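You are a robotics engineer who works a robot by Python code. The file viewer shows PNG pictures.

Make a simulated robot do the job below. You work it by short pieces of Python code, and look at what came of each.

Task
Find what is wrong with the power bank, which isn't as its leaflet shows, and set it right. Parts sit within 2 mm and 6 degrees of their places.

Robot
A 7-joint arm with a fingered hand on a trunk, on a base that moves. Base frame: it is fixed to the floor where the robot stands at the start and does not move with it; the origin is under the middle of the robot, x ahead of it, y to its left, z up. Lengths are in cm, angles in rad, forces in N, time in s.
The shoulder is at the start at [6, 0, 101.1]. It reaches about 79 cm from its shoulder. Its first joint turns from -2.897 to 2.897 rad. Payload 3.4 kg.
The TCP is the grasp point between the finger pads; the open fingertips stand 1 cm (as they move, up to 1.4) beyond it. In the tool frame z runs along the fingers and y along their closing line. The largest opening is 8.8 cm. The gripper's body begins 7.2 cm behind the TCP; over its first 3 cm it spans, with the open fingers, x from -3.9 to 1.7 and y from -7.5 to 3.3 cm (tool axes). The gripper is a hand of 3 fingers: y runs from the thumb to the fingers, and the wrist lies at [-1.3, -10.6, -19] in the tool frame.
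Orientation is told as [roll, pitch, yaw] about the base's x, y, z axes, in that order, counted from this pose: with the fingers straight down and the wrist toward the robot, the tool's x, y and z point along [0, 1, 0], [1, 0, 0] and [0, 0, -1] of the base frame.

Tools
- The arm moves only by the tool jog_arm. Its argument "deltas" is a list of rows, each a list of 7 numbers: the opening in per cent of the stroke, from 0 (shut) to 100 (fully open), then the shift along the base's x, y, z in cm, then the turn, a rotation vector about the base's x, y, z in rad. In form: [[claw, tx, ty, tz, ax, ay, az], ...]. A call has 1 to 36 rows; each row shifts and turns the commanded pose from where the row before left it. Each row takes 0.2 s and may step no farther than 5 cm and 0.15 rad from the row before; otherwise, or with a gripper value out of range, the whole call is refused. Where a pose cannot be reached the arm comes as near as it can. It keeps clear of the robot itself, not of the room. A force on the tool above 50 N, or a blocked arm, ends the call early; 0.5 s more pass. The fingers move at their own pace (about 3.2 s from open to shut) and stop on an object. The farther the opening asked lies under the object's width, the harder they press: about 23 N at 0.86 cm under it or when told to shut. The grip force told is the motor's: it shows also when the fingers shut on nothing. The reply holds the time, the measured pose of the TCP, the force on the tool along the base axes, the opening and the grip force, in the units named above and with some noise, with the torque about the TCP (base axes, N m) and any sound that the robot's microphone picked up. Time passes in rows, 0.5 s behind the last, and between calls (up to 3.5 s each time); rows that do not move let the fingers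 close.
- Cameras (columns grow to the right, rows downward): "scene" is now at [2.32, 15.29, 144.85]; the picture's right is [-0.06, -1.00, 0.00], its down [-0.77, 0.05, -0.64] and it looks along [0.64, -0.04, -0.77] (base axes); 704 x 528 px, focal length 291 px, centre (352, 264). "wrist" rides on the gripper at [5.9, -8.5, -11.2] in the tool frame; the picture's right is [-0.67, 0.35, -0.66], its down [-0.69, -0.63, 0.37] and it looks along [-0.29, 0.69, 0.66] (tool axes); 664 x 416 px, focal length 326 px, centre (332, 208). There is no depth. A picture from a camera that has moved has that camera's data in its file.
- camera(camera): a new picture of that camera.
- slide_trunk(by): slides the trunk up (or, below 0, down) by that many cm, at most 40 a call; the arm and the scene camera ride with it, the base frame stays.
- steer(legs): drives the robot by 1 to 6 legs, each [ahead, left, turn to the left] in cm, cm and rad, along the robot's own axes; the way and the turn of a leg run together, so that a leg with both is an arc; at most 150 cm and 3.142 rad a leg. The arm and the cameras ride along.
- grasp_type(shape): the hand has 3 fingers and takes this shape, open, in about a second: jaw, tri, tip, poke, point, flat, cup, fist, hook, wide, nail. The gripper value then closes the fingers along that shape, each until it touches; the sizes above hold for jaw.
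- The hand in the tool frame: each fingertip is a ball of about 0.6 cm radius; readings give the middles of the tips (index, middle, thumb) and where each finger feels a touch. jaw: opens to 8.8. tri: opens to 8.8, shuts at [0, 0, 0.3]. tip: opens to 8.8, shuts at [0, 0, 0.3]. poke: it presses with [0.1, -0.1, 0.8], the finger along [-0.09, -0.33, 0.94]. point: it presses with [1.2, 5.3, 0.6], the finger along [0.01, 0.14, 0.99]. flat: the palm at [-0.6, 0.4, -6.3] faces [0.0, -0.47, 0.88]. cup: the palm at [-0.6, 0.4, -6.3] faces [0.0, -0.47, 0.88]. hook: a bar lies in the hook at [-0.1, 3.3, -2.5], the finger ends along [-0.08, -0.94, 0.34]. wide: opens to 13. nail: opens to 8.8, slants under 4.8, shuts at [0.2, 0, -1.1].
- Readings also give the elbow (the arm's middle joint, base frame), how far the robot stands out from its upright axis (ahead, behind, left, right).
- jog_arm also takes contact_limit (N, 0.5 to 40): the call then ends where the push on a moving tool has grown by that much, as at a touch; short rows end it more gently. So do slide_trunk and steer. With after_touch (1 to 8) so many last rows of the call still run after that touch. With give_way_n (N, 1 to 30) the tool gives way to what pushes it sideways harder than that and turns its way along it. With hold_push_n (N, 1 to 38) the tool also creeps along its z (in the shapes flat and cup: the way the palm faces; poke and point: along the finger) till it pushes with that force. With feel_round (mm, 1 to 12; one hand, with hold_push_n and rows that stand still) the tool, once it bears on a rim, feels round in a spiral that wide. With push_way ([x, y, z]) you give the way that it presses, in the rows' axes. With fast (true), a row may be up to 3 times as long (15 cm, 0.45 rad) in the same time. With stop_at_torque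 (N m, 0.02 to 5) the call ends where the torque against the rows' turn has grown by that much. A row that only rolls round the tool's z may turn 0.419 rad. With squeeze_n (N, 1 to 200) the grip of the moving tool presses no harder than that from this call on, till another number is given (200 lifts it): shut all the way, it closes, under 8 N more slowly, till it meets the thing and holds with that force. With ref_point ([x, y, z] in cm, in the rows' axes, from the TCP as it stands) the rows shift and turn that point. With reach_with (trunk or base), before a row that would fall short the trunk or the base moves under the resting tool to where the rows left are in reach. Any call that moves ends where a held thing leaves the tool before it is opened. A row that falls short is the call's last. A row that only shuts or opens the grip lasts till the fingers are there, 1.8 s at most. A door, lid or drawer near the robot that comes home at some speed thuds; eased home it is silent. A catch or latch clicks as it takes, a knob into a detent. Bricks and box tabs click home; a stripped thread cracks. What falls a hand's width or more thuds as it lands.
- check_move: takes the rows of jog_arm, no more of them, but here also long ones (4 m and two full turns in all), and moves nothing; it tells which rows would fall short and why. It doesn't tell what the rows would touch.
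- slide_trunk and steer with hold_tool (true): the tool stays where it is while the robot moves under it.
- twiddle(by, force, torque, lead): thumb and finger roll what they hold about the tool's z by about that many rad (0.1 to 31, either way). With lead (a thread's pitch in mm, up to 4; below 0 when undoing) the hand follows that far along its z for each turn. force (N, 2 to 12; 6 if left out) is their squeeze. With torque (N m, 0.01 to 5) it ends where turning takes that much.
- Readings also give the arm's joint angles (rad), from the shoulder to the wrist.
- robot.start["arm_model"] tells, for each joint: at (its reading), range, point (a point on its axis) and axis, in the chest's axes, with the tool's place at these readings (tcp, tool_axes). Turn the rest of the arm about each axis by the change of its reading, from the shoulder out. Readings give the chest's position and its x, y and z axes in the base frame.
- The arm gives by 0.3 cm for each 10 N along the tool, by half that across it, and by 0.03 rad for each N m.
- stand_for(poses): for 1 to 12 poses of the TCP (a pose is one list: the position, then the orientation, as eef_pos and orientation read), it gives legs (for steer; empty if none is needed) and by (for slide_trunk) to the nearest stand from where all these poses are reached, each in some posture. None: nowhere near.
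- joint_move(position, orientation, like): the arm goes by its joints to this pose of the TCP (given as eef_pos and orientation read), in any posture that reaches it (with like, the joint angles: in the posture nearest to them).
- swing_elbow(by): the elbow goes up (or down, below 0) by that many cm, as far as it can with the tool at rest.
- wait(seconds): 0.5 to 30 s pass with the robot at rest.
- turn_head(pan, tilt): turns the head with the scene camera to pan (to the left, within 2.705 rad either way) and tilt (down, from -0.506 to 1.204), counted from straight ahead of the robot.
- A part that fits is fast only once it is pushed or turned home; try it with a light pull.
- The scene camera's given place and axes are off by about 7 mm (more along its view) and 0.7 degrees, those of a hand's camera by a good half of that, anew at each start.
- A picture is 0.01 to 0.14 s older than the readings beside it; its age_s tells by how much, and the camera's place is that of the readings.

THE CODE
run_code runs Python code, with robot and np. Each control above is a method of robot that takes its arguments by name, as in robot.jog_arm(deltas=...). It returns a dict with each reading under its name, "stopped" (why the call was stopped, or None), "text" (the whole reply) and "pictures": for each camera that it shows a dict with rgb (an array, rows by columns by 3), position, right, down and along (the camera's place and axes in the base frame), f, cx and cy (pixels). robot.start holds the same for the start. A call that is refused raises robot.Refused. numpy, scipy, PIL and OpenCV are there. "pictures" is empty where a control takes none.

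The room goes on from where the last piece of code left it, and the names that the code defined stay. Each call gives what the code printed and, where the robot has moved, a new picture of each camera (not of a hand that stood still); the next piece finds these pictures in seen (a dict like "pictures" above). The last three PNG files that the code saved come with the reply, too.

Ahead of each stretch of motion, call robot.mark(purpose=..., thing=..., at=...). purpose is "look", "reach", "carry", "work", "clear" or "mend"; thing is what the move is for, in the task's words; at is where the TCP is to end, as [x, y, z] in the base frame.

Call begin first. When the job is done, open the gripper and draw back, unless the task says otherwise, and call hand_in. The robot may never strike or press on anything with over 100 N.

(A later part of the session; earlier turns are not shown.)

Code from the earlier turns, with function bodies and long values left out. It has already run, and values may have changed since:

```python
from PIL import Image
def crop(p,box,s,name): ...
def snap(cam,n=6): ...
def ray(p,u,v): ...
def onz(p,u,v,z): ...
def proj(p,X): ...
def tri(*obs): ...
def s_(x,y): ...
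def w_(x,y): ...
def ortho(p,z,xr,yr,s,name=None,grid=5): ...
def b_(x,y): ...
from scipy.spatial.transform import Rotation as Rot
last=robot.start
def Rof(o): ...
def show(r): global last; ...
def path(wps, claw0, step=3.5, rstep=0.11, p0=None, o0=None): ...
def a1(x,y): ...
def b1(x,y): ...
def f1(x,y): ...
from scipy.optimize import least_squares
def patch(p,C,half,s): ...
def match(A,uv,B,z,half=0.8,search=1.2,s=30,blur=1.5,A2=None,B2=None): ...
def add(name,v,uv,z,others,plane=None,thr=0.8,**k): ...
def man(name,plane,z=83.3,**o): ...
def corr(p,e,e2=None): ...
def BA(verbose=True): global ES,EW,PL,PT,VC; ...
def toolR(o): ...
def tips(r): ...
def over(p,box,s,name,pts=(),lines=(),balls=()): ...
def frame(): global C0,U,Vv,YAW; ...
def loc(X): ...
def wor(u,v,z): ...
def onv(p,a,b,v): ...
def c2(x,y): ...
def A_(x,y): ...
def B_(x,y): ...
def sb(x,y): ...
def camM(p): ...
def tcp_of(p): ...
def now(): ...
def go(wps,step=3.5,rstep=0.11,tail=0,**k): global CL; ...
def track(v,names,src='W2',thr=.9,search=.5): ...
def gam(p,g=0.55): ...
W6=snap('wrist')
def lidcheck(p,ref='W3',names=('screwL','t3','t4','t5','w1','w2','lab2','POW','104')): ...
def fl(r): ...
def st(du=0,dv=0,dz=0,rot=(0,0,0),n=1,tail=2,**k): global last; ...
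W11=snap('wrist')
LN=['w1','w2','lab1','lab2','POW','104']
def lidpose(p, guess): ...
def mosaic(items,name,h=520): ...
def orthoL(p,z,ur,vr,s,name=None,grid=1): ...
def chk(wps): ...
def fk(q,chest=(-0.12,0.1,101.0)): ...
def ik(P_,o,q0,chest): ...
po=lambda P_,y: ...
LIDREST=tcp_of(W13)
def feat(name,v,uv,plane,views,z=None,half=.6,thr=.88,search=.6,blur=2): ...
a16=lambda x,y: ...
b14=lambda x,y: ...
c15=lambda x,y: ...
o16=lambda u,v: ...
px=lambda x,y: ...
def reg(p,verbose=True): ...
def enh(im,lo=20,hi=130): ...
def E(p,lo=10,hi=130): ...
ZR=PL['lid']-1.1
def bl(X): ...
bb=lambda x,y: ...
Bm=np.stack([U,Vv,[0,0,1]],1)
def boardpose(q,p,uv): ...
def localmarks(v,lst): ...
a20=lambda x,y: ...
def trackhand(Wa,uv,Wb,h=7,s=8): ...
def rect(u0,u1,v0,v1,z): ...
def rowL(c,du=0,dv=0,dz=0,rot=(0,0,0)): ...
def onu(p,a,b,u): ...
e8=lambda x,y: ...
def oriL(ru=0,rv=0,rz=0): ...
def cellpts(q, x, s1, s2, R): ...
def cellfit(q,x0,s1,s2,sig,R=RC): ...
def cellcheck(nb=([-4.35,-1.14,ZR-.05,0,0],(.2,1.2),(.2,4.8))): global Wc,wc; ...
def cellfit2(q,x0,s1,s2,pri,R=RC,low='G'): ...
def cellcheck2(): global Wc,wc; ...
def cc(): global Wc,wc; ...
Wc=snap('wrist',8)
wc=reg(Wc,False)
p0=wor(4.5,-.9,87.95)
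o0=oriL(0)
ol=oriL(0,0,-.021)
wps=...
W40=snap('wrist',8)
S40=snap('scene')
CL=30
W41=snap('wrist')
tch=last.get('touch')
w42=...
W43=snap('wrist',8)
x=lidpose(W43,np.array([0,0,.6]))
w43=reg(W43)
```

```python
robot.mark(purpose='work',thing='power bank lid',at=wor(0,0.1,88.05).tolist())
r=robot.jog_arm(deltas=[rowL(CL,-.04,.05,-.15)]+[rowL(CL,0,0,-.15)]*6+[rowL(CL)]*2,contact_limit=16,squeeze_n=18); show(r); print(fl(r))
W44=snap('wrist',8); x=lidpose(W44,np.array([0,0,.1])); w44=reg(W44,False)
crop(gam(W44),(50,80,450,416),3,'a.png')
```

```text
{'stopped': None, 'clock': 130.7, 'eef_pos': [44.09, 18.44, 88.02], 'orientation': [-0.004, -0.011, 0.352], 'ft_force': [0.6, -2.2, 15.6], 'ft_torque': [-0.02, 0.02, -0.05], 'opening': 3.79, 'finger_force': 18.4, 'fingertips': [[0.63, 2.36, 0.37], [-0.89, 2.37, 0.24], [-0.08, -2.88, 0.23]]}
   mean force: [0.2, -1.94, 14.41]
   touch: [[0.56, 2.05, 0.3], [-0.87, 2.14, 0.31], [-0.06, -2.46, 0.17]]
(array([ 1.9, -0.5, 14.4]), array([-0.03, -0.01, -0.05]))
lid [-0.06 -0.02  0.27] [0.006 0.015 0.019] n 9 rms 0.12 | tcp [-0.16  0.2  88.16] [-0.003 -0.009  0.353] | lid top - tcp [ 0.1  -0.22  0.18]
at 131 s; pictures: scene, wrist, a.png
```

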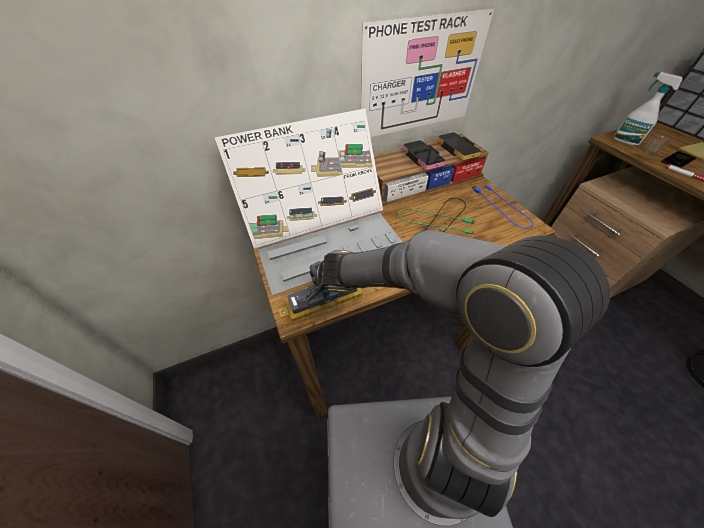

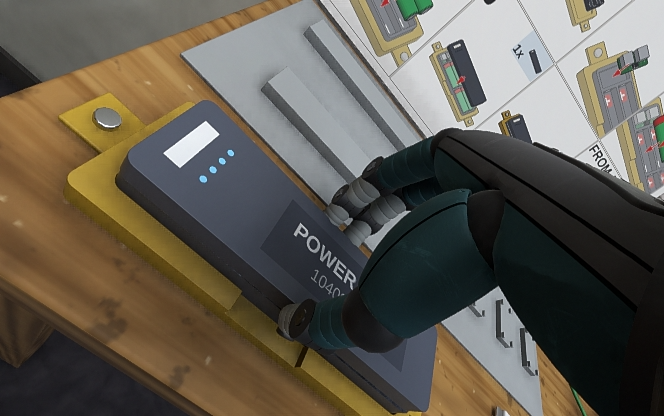

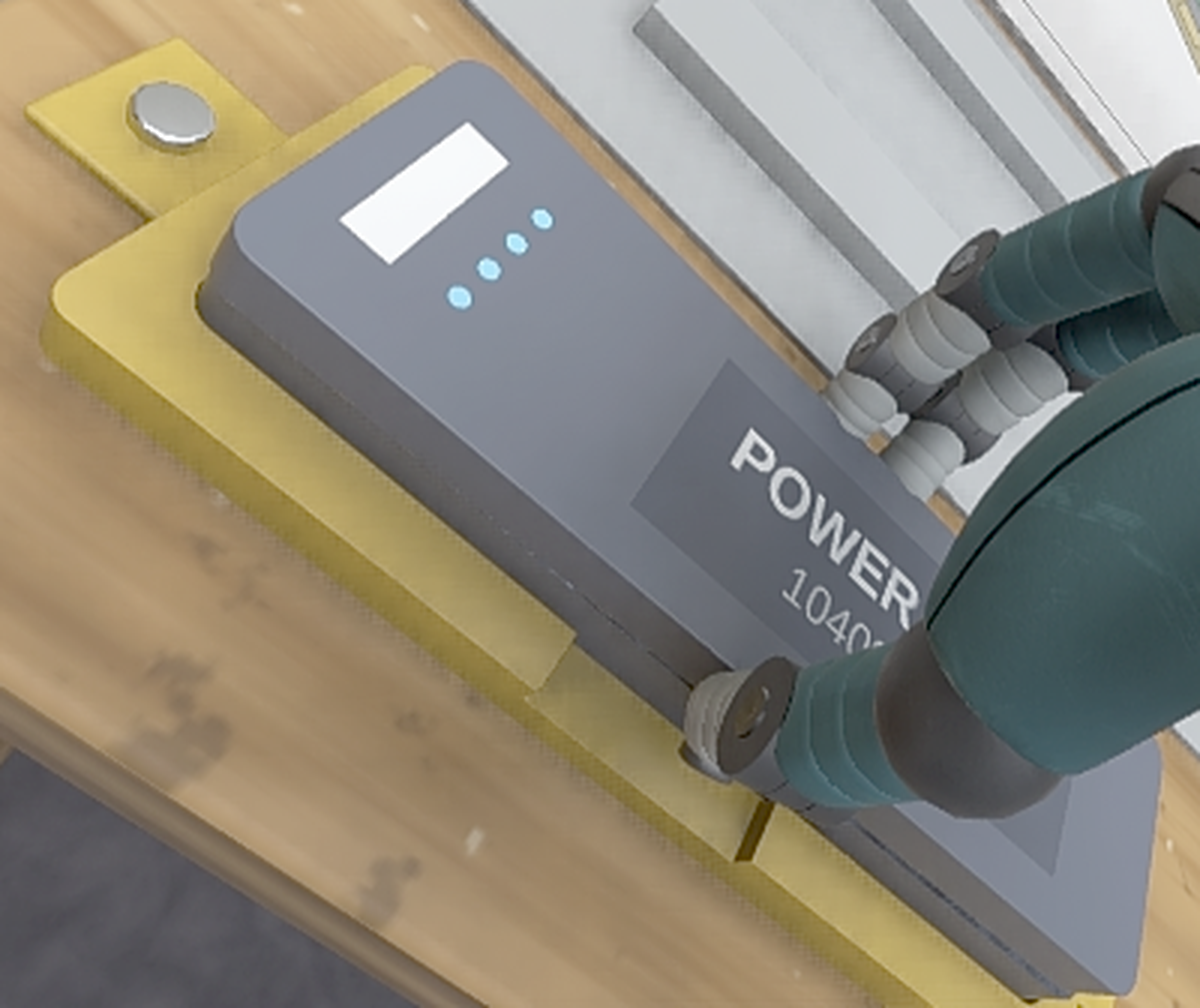

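```python
_corr=corr
def lidpose2(p,guess):
    q=reg(p,False); q2=dict(q); q2['position']=q['position']-guess; X=[];uv=[]; src=VC['W3']
    pts=[PT[k] for k in LN]+[onz(src,204,176,PL['lid']),onz(src,231,151,PL['lid']),onz(src,402,369,PL['lid'])]
    for P_ in pts:
        m,sc=match(src,proj(src,P_),q2,PL['lid'],half=.5,search=.9)
        if sc>.9: X.append(P_); uv.append(m)
    X=np.array(X);uv=np.array(uv); c=wor(0,0,PL['lid'])
    f=lambda x:(proj(q,c+Bm@x[:3]+Rot.from_rotvec(Bm@x[3:]).apply(X-c))-uv).ravel()
    s=least_squares(f,np.r_[Bm.T@guess,0,0,0],loss='soft_l1',f_scale=.4)
    print('lid',s.x[:3].round(2),s.x[3:].round(3),'n',len(X),'rms',s.fun.std().round(2)); return s.x,q
lidpose2(W43,np.array([0,0,.5])); lidpose2(W44,np.array([0,0,.2])); lidpose2(W6,np.array([0,0,0])); lidpose2(W11,np.array([0,0,.8]))
robot.mark(purpose='mend',thing='power bank lid',at=wor(0,0.1,88.05).tolist())
st(du=.08,dv=.03,dz=.7,rot=(0,-.008,-.019),n=3)
W45=snap('wrist',8); x,w45=lidpose2(W45,np.array([0,0,.3]))
Image.fromarray(np.vstack([orthoL(gam(p,.5),ZR,(-9.5,9.5),(-3.3,-.8),80,grid=.5) for p in (VC['W3'],w42,w44,w45)])).save('a.png')
```

```text
lid [ 0.03 -0.03  0.53] [-0.     0.    -0.001] n 9 rms 0.09
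lid [-0.02 -0.01  0.15] [0.007 0.016 0.019] n 9 rms 0.12
lid [0.02 0.02 0.  ] [-0.001  0.    -0.   ] n 9 rms 0.07
lid [ 0.05 -0.1   0.85] [ 0.016 -0.028  0.001] n 9 rms 0.13
None [-0.14  0.19 88.18] [-0.012, -0.007, 0.338] F,T [ 0.1 -0.   1.1] [-0.06 -0.02  0.01] op 3.74 17.7 tips [[0.63, 2.36, 0.37], [-0.93, 2.5, 0.33], [-0.03, -2.88, 0.18]] touch [[0.76, 2.15, 0.31], [-0.96, 2.05, 0.27], [0.08, -2.53, 0.23]] []
lid [-0.02 -0.02  0.12] [ 0.003 -0.001 -0.005] n 9 rms 0.09
at 132 s; pictures: scene, wrist, a.png
```

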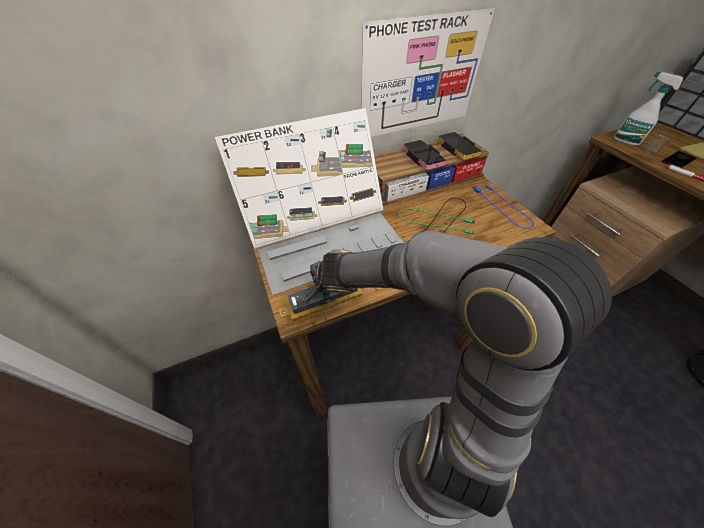

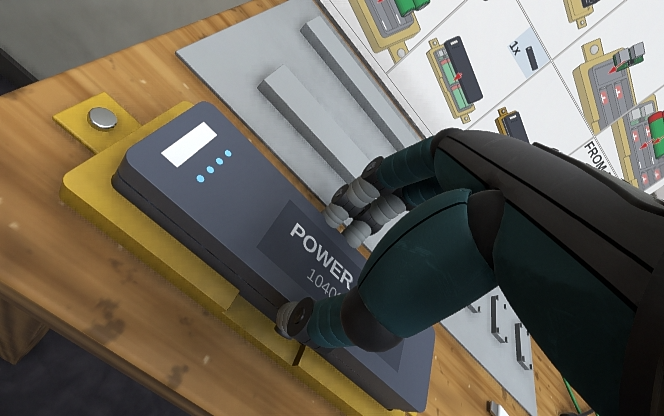

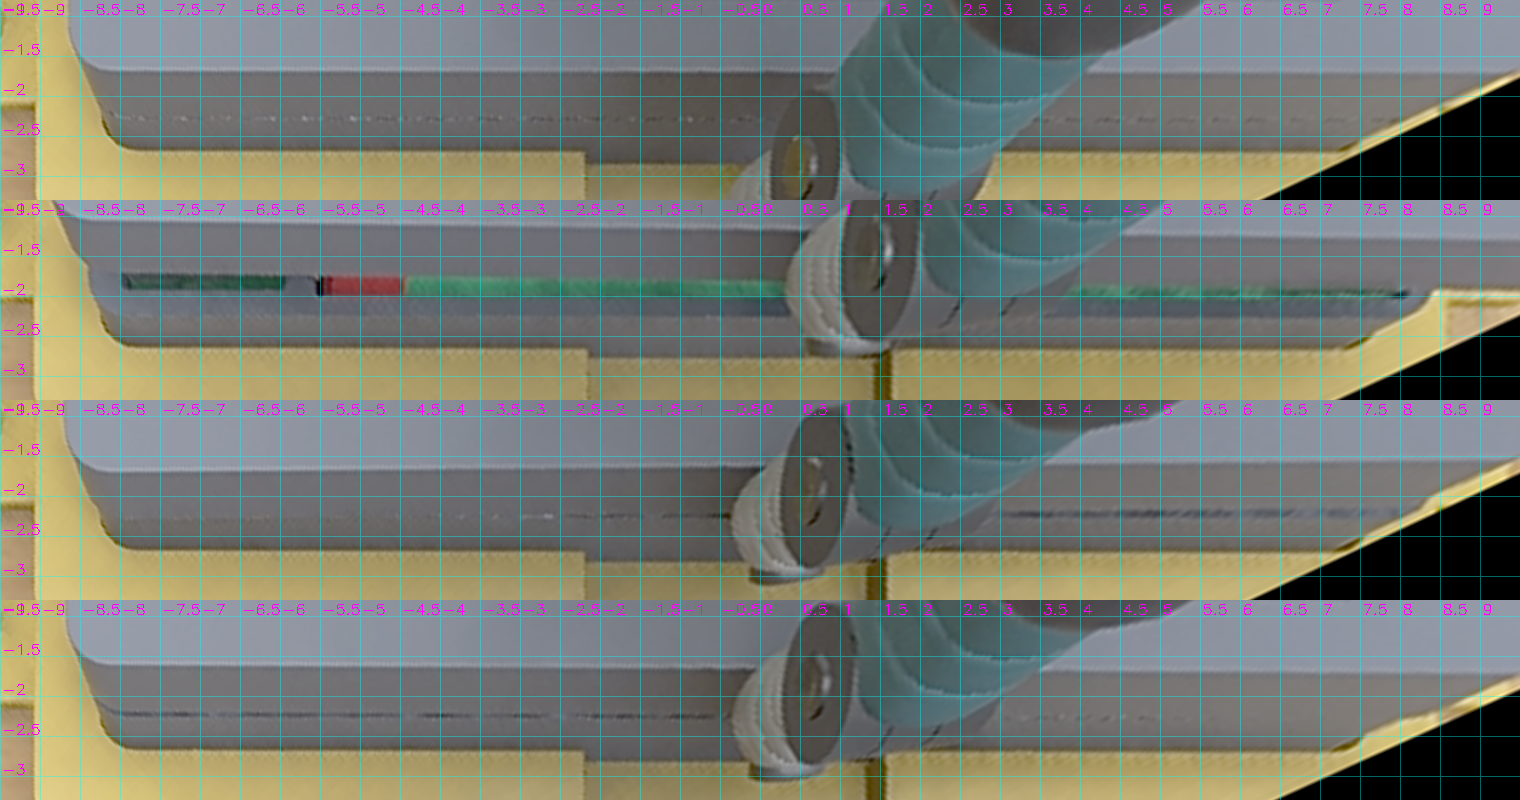

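```python
robot.mark(purpose='work',thing='power bank lid',at=wor(0,0.1,88.0).tolist())
r=robot.jog_arm(deltas=[rowL(CL,.02,.02,-.1,(0,0,.002))]+[rowL(CL,0,0,-.14)]*4+[rowL(CL)]*2,contact_limit=18); show(r); print(fl(r))
W46=snap('wrist',8); x,w46=lidpose2(W46,np.array([0,0,.1]))
Image.fromarray(np.vstack([orthoL(gam(p,.5),ZR,(-9.5,9.5),(-3.3,-.8),80,grid=.5) for p in (VC['W3'],w45,w46)])).save('a.png')
```

```text
{'stopped': None, 'clock': 133.5, 'eef_pos': [44.13, 18.44, 88.13], 'orientation': [-0.012, -0.01, 0.339], 'ft_force': [-0.5, -1.3, 14.6], 'ft_torque': [-0.04, 0.05, 0.03], 'opening': 3.74, 'finger_force': 17.6, 'fingertips': [[0.63, 2.36, 0.37], [-0.91, 2.39, 0.34], [-0.03, -2.88, 0.18]]}
   mean force: [-0.75, -0.86, 13.46]
   touch: [[0.59, 2.08, 0.3], [-0.79, 2.09, 0.26], [-0.05, -2.48, 0.33]]
(array([ 0.6, -1. , 13.5]), array([-0.06, -0.02,  0.03]))
lid [-0.06  0.06  0.1 ] [-0.001  0.001 -0.009] n 9 rms 0.06
at 134 s; pictures: scene, wrist, a.png
```

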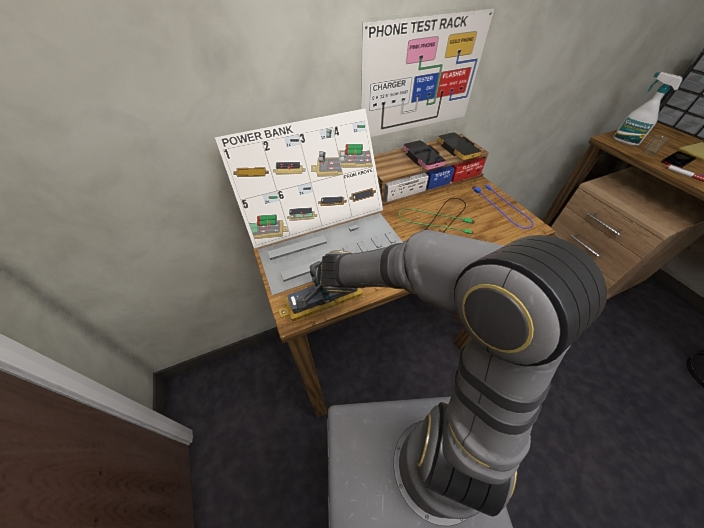

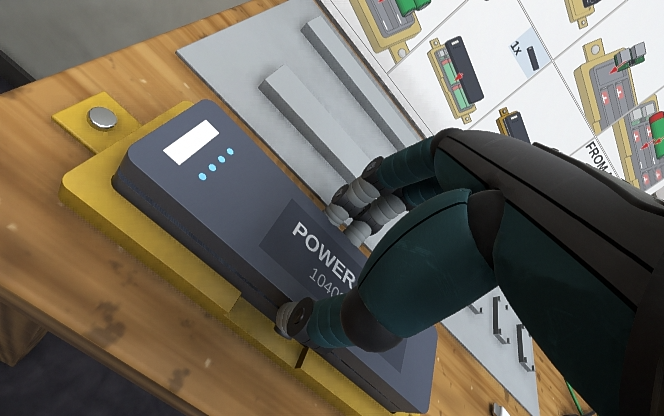

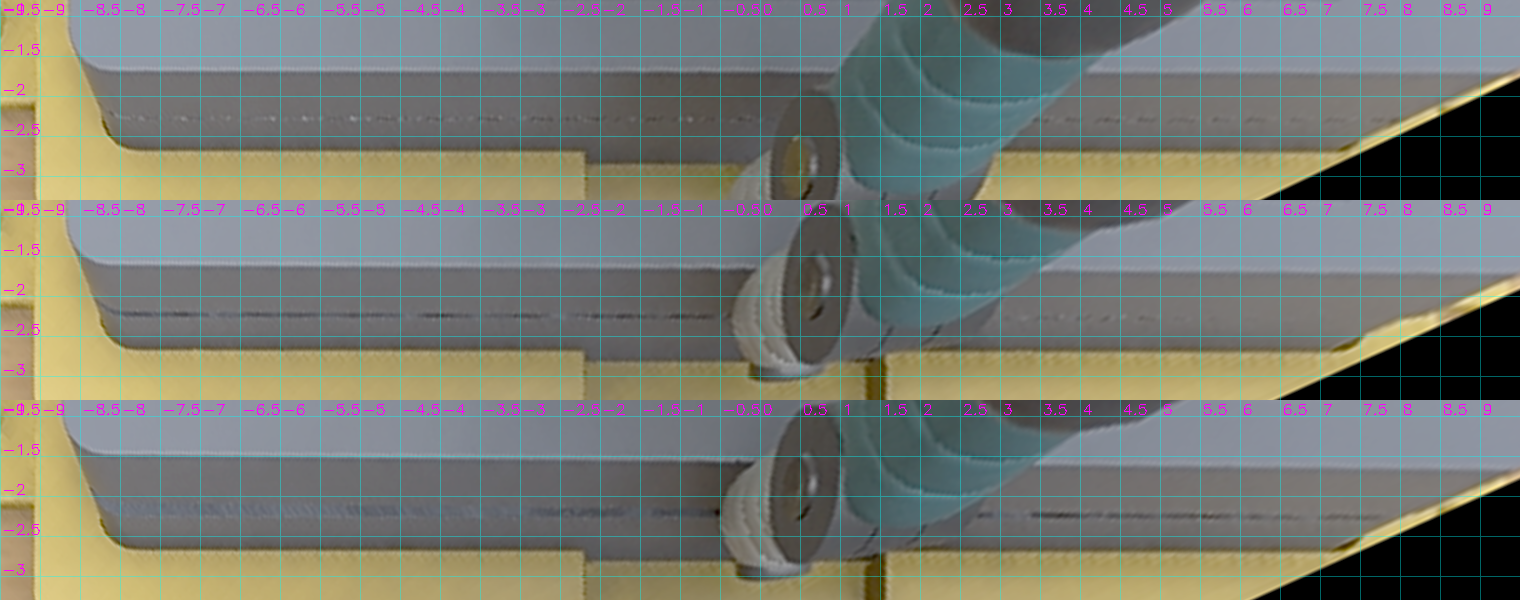

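```python
def lc():
    global Wc,wc
    Wc=snap('wrist',8); x,wc=lidpose2(Wc,np.array([0,0,.1]))
    Image.fromarray(np.vstack([orthoL(gam(p,.5),ZR,(-9.5,9.5),(-3.3,-.8),80,grid=.5) for p in (VC['W3'],w46,wc)])).save('a.png'); return x
robot.mark(purpose='mend',thing='power bank lid',at=wor(0,0.1,88.0).tolist())
st(du=.03,dv=-.05,dz=.42,rot=(0,0,.009),n=3); x=lc()
```

```text
None [-0.01  0.16 88.22] [-0.01, -0.003, 0.347] F,T [-0.9  1.3  5.8] [-0.01 -0.01 -0.05] op 3.74 18.0 tips [[0.63, 2.36, 0.37], [-0.91, 2.39, 0.34], [-0.03, -2.88, 0.18]] touch [[0.61, 2.05, 0.29], [-0.86, 2.1, 0.34], [-0.04, -2.51, 0.28]] []
lid [-0.05  0.05  0.11] [ 0.002 -0.    -0.01 ] n 9 rms 0.07
at 135 s; pictures: scene, wrist, a.png
```

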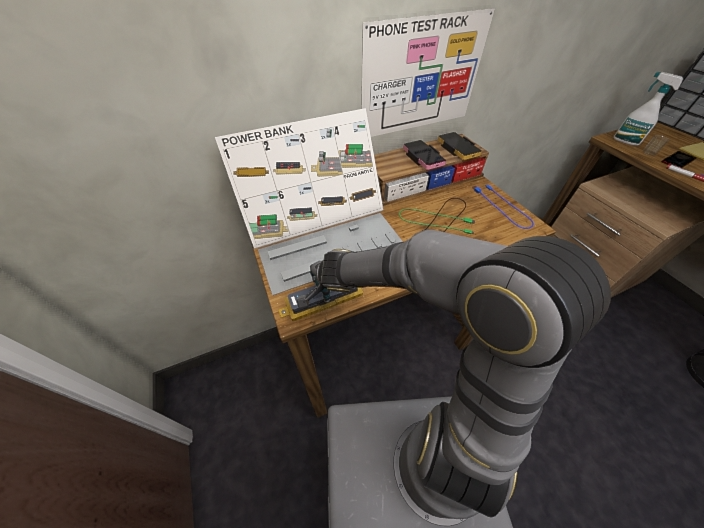

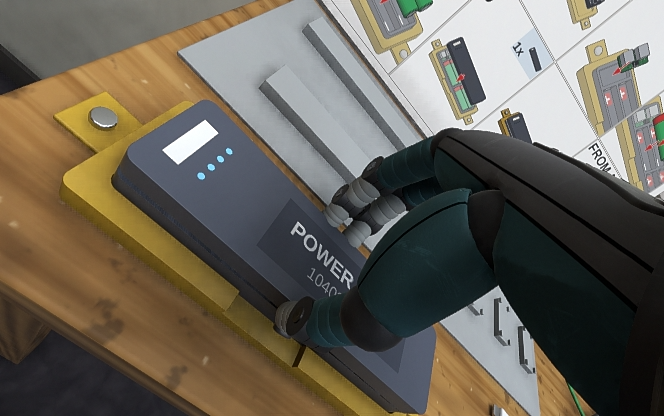

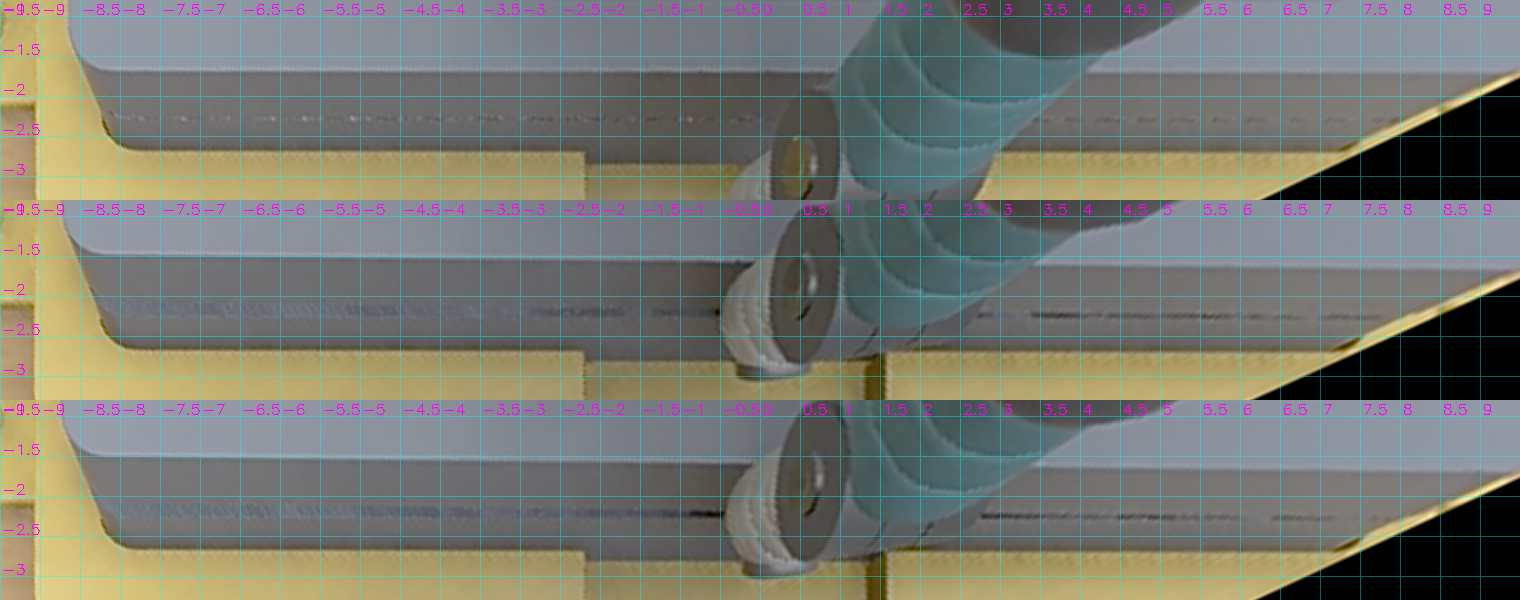

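```python
st(dz=.2,n=2); x=lc()
```

```text
None [ 0.1   0.12 88.16] [-0.01, -0.002, 0.347] F,T [0.2 0.3 0.1] [ 0.01 -0.03  0.06] op 3.76 18.0 tips [[0.63, 2.36, 0.37], [-0.91, 2.39, 0.34], [-0.01, -2.89, 0.29]] touch [[0.53, 2.09, 0.35], [-0.95, 2.11, 0.3], [0.04, -2.5, 0.22]] []
lid [-0.03 -0.02  0.13] [ 0.002 -0.002 -0.009] n 9 rms 0.07
at 136 s; pictures: scene, wrist, a.png
```

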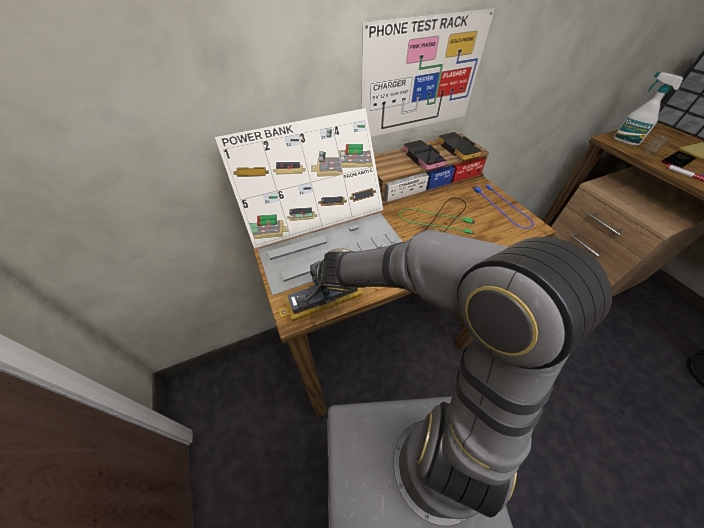

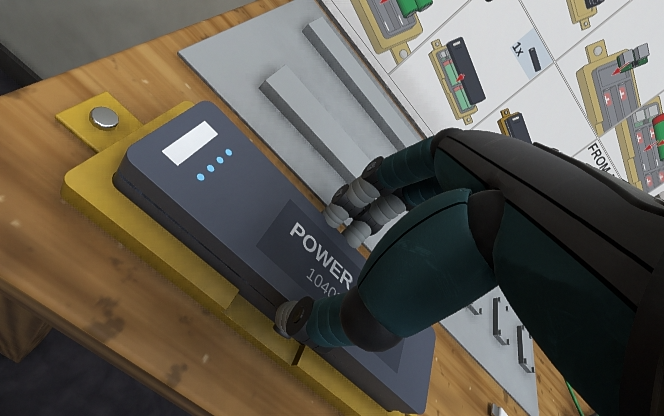

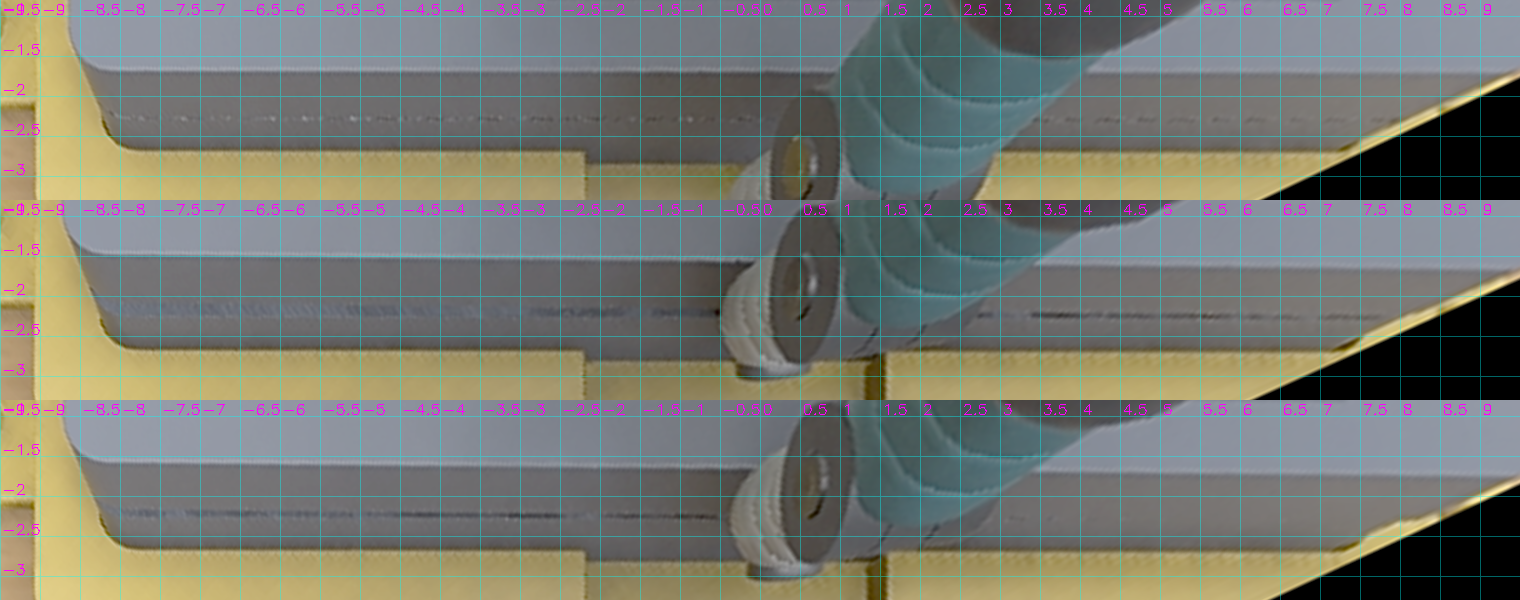

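```python
st(dz=-.04,rot=(0,0,.009),n=2); x=lc()
```

```text
None [ 0.15  0.14 88.15] [-0.009, -0.001, 0.356] F,T [ 0.1 -0.3  1.2] [ 0.01 -0.    0.02] op 3.76 18.4 tips [[0.63, 2.36, 0.37], [-0.91, 2.39, 0.34], [-0.01, -2.89, 0.29]] touch [[0.62, 2.13, 0.23], [-0.89, 2.06, 0.33], [-0.01, -2.51, 0.38]] []
lid [ 0.01 -0.01  0.11] [ 0.001 -0.001 -0.004] n 9 rms 0.08
at 137 s; pictures: scene, wrist, a.png
```

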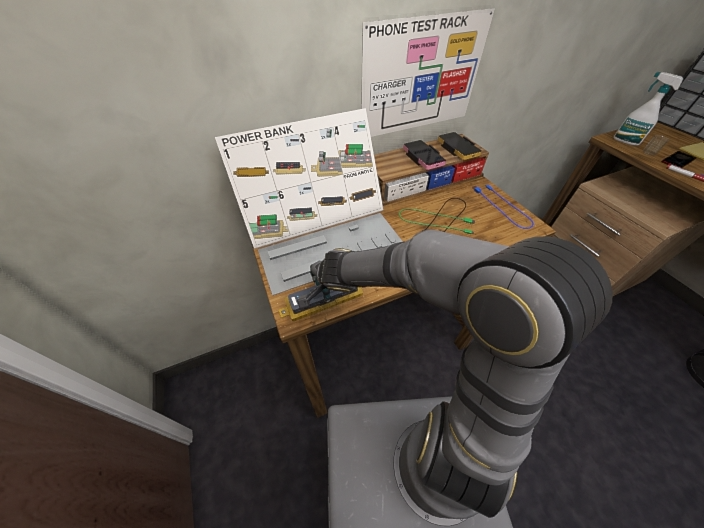

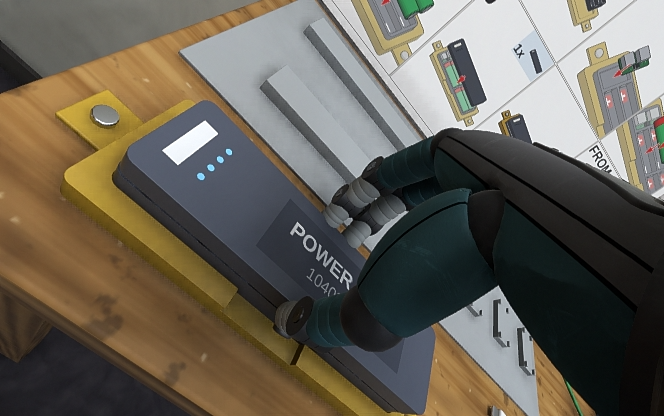

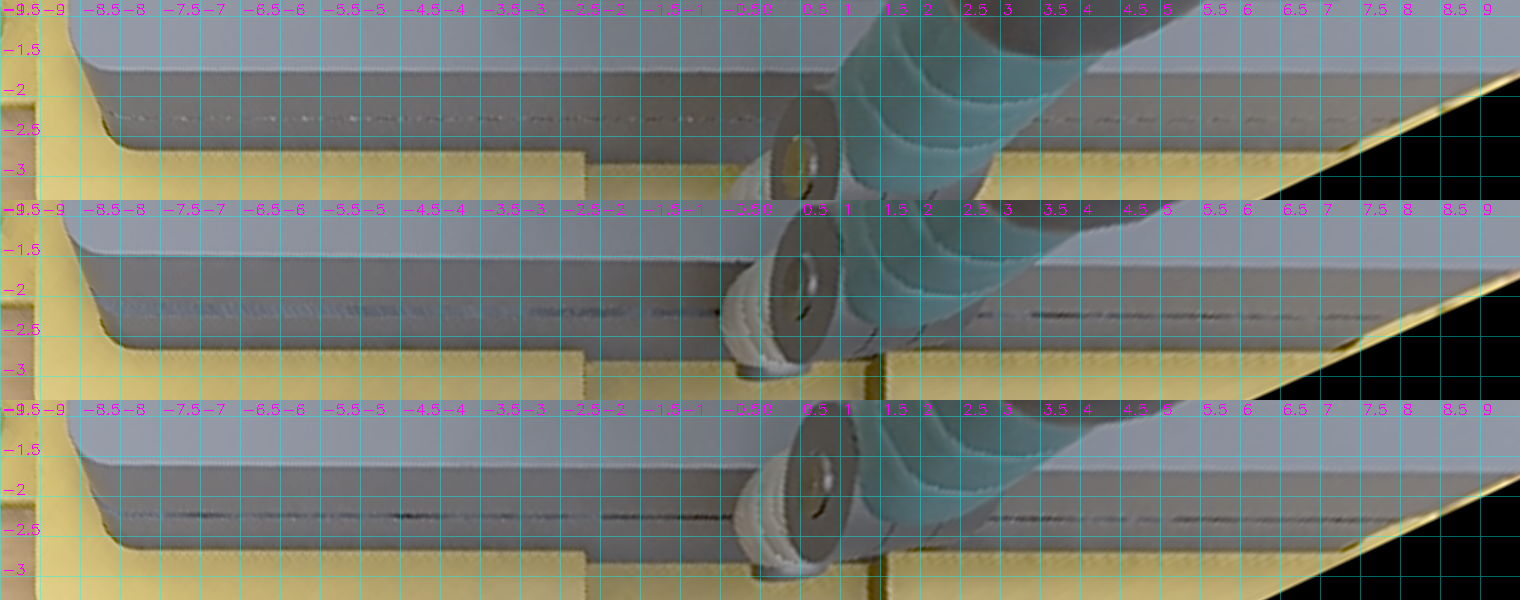

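```python
robot.mark(purpose='work',thing='power bank lid',at=wor(0,0.1,88.0).tolist())
st(du=.08,dv=-.08,dz=-1.05,n=7,contact_limit=26); x=lc()
```

```text
None [ 0.01  0.25 87.84] [-0.009, -0.01, 0.357] F,T [-1.1  0.9 19.3] [0.04 0.01 0.02] op 3.77 18.1 tips [[0.63, 2.36, 0.37], [-0.91, 2.39, 0.34], [0.03, -2.91, 0.18]] touch [[0.61, 2.05, 0.29], [-0.89, 2.06, 0.26], [-0.06, -2.47, 0.2]] ['heard: snap']
lid [-0.02  0.   -0.01] [-0.001 -0.    -0.003] n 9 rms 0.08
at 139 s; pictures: scene, wrist, a.png
```

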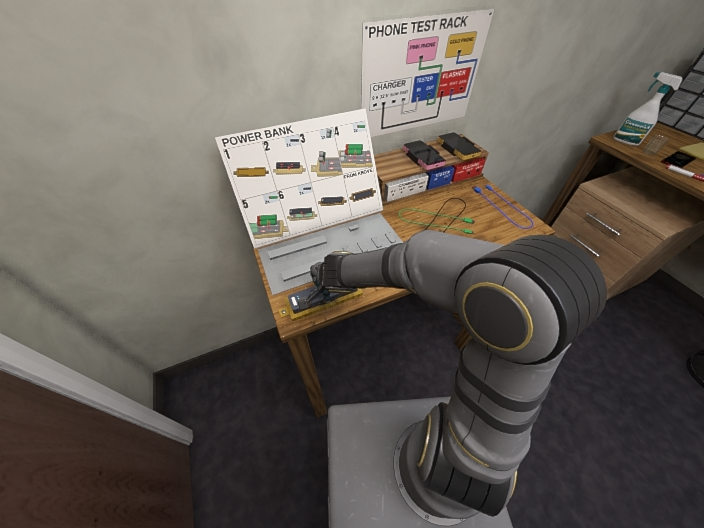

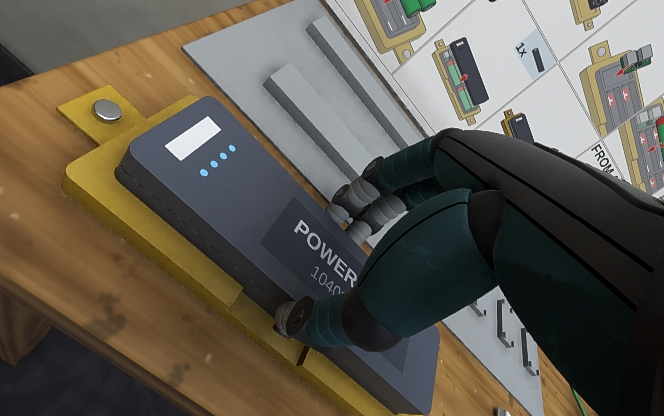

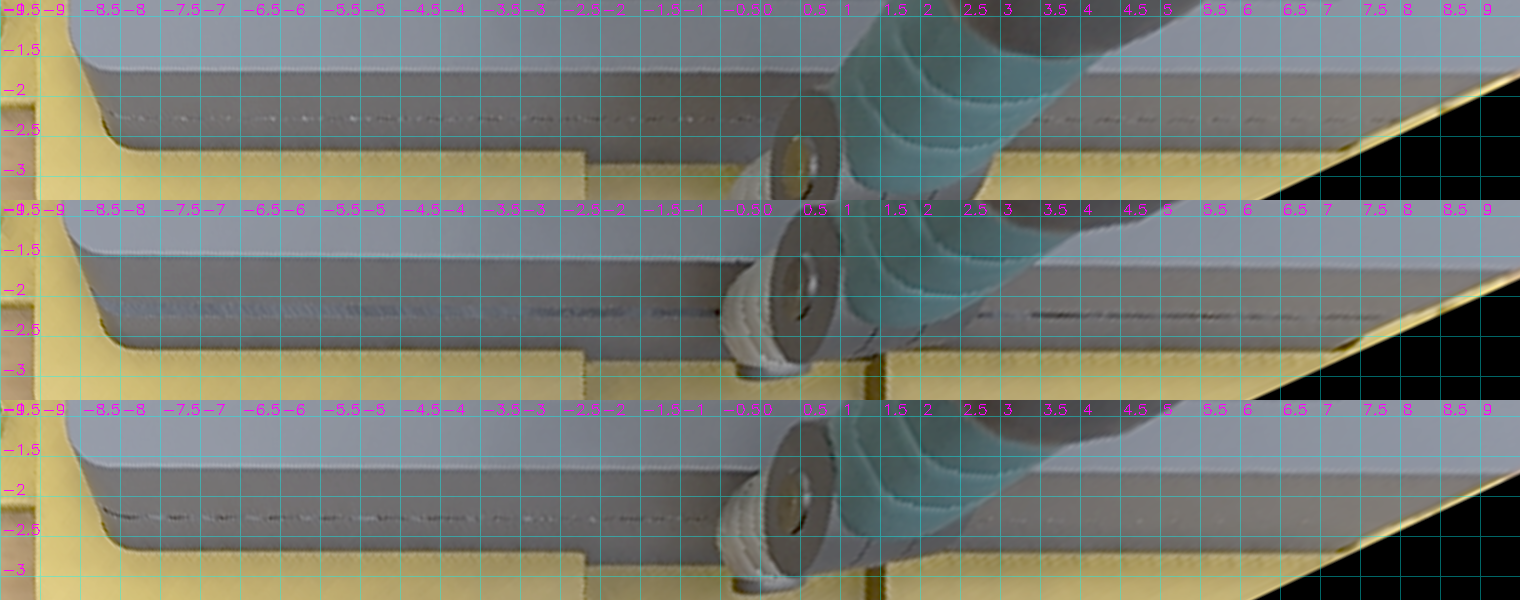

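```python
st(du=-.06,dv=.07,dz=1.05,n=4,tail=4,squeeze_n=8); x=lc()
```

```text
None [ 0.12  0.07 88.09] [-0.009, -0.003, 0.356] F,T [-1.1  1.6 -2.1] [0.02 0.   0.03] op 3.99 8.1 tips [[0.45, 2.45, 0.36], [-1.0, 2.54, 0.36], [0.07, -2.91, 0.31]] touch [[0.47, 2.07, 0.35], [-0.99, 2.08, 0.31], [-0.07, -2.5, 0.33]] []
lid [ 0.04 -0.02  0.07] [-0.004  0.006 -0.003] n 9 rms 0.09
at 140 s; pictures: scene, wrist, a.png
```

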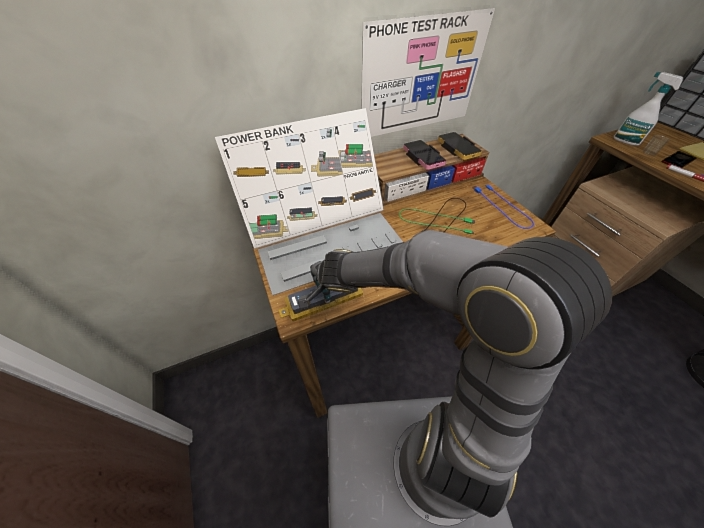

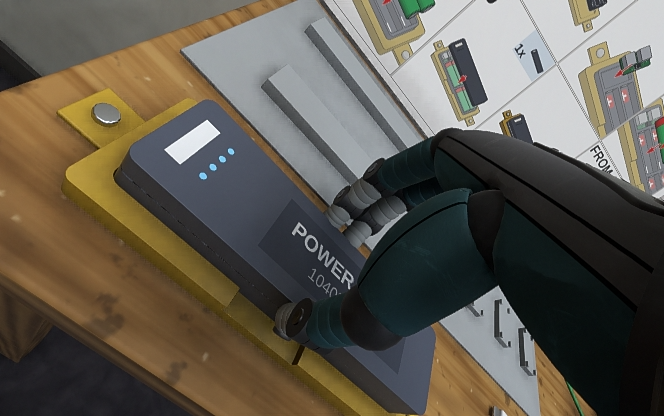

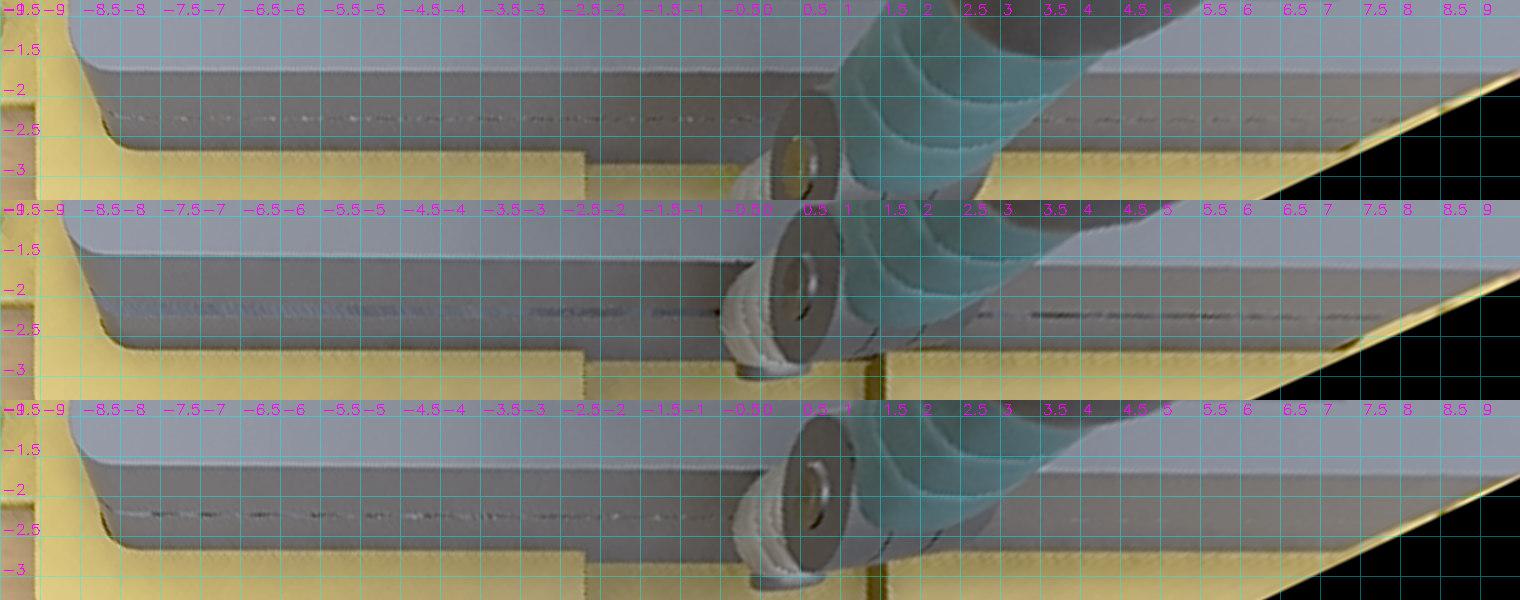

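```python
st(dv=.03,du=-.02,dz=-.4,n=2)
robot.mark(purpose='clear',thing='power bank',at=wor(1,-1,102).tolist())
CL=70
show(robot.jog_arm(deltas=[rowL(62),rowL(66,0,0,1.2),rowL(70,0,0,2.3),rowL(80,.2,-.2,3.5),rowL(90,.4,-.4,4),rowL(100,.4,-.4,3)],squeeze_n=200)); CL=100
WF=snap('wrist',8); SF=snap('scene',8); x,wf=lidpose2(WF,np.zeros(3))
Image.fromarray(np.vstack([orthoL(gam(p,.6),PL['lid'],(-11,11),(-4,3.5),62,grid=1) for p in (VC['W1'],wf)])).save('a.png')
Image.fromarray(np.vstack([orthoL(p,85.2,(-15,70),(-8,35),15,grid=0) for p in (VC['S0'],corr(SF,ES))])).save('b.png')
```

```text
None [ 0.01  0.16 87.96] [-0.007, -0.004, 0.356] F,T [-0.4 -0.8  3.4] [ 0.03 -0.    0.01] op 3.97 7.9 tips [[0.45, 2.45, 0.36], [-1.04, 2.4, 0.25], [0.01, -3.04, 0.33]] touch [[0.49, 1.99, 0.32], [-1.0, 1.98, 0.32], [0.02, -2.63, 0.29]] []
{'stopped': None, 'clock': 145.6, 'eef_pos': [43.53, 17.02, 101.6], 'orientation': [-0.009, -0.001, 0.356], 'ft_force': [-0.5, 0.2, -0.2], 'ft_torque': [0.01, 0.0, -0.02], 'opening': 8.25, 'finger_force': 0.0, 'fingertips': [[0.53, 4.9, 0.18], [-0.89, 4.92, 0.32], [0.04, -5.04, 0.09]]}
lid [ 0.03 -0.01 -0.01] [-0.005 -0.001 -0.002] n 9 rms 0.12
at 146 s; pictures: scene, wrist, a.png, b.png
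```

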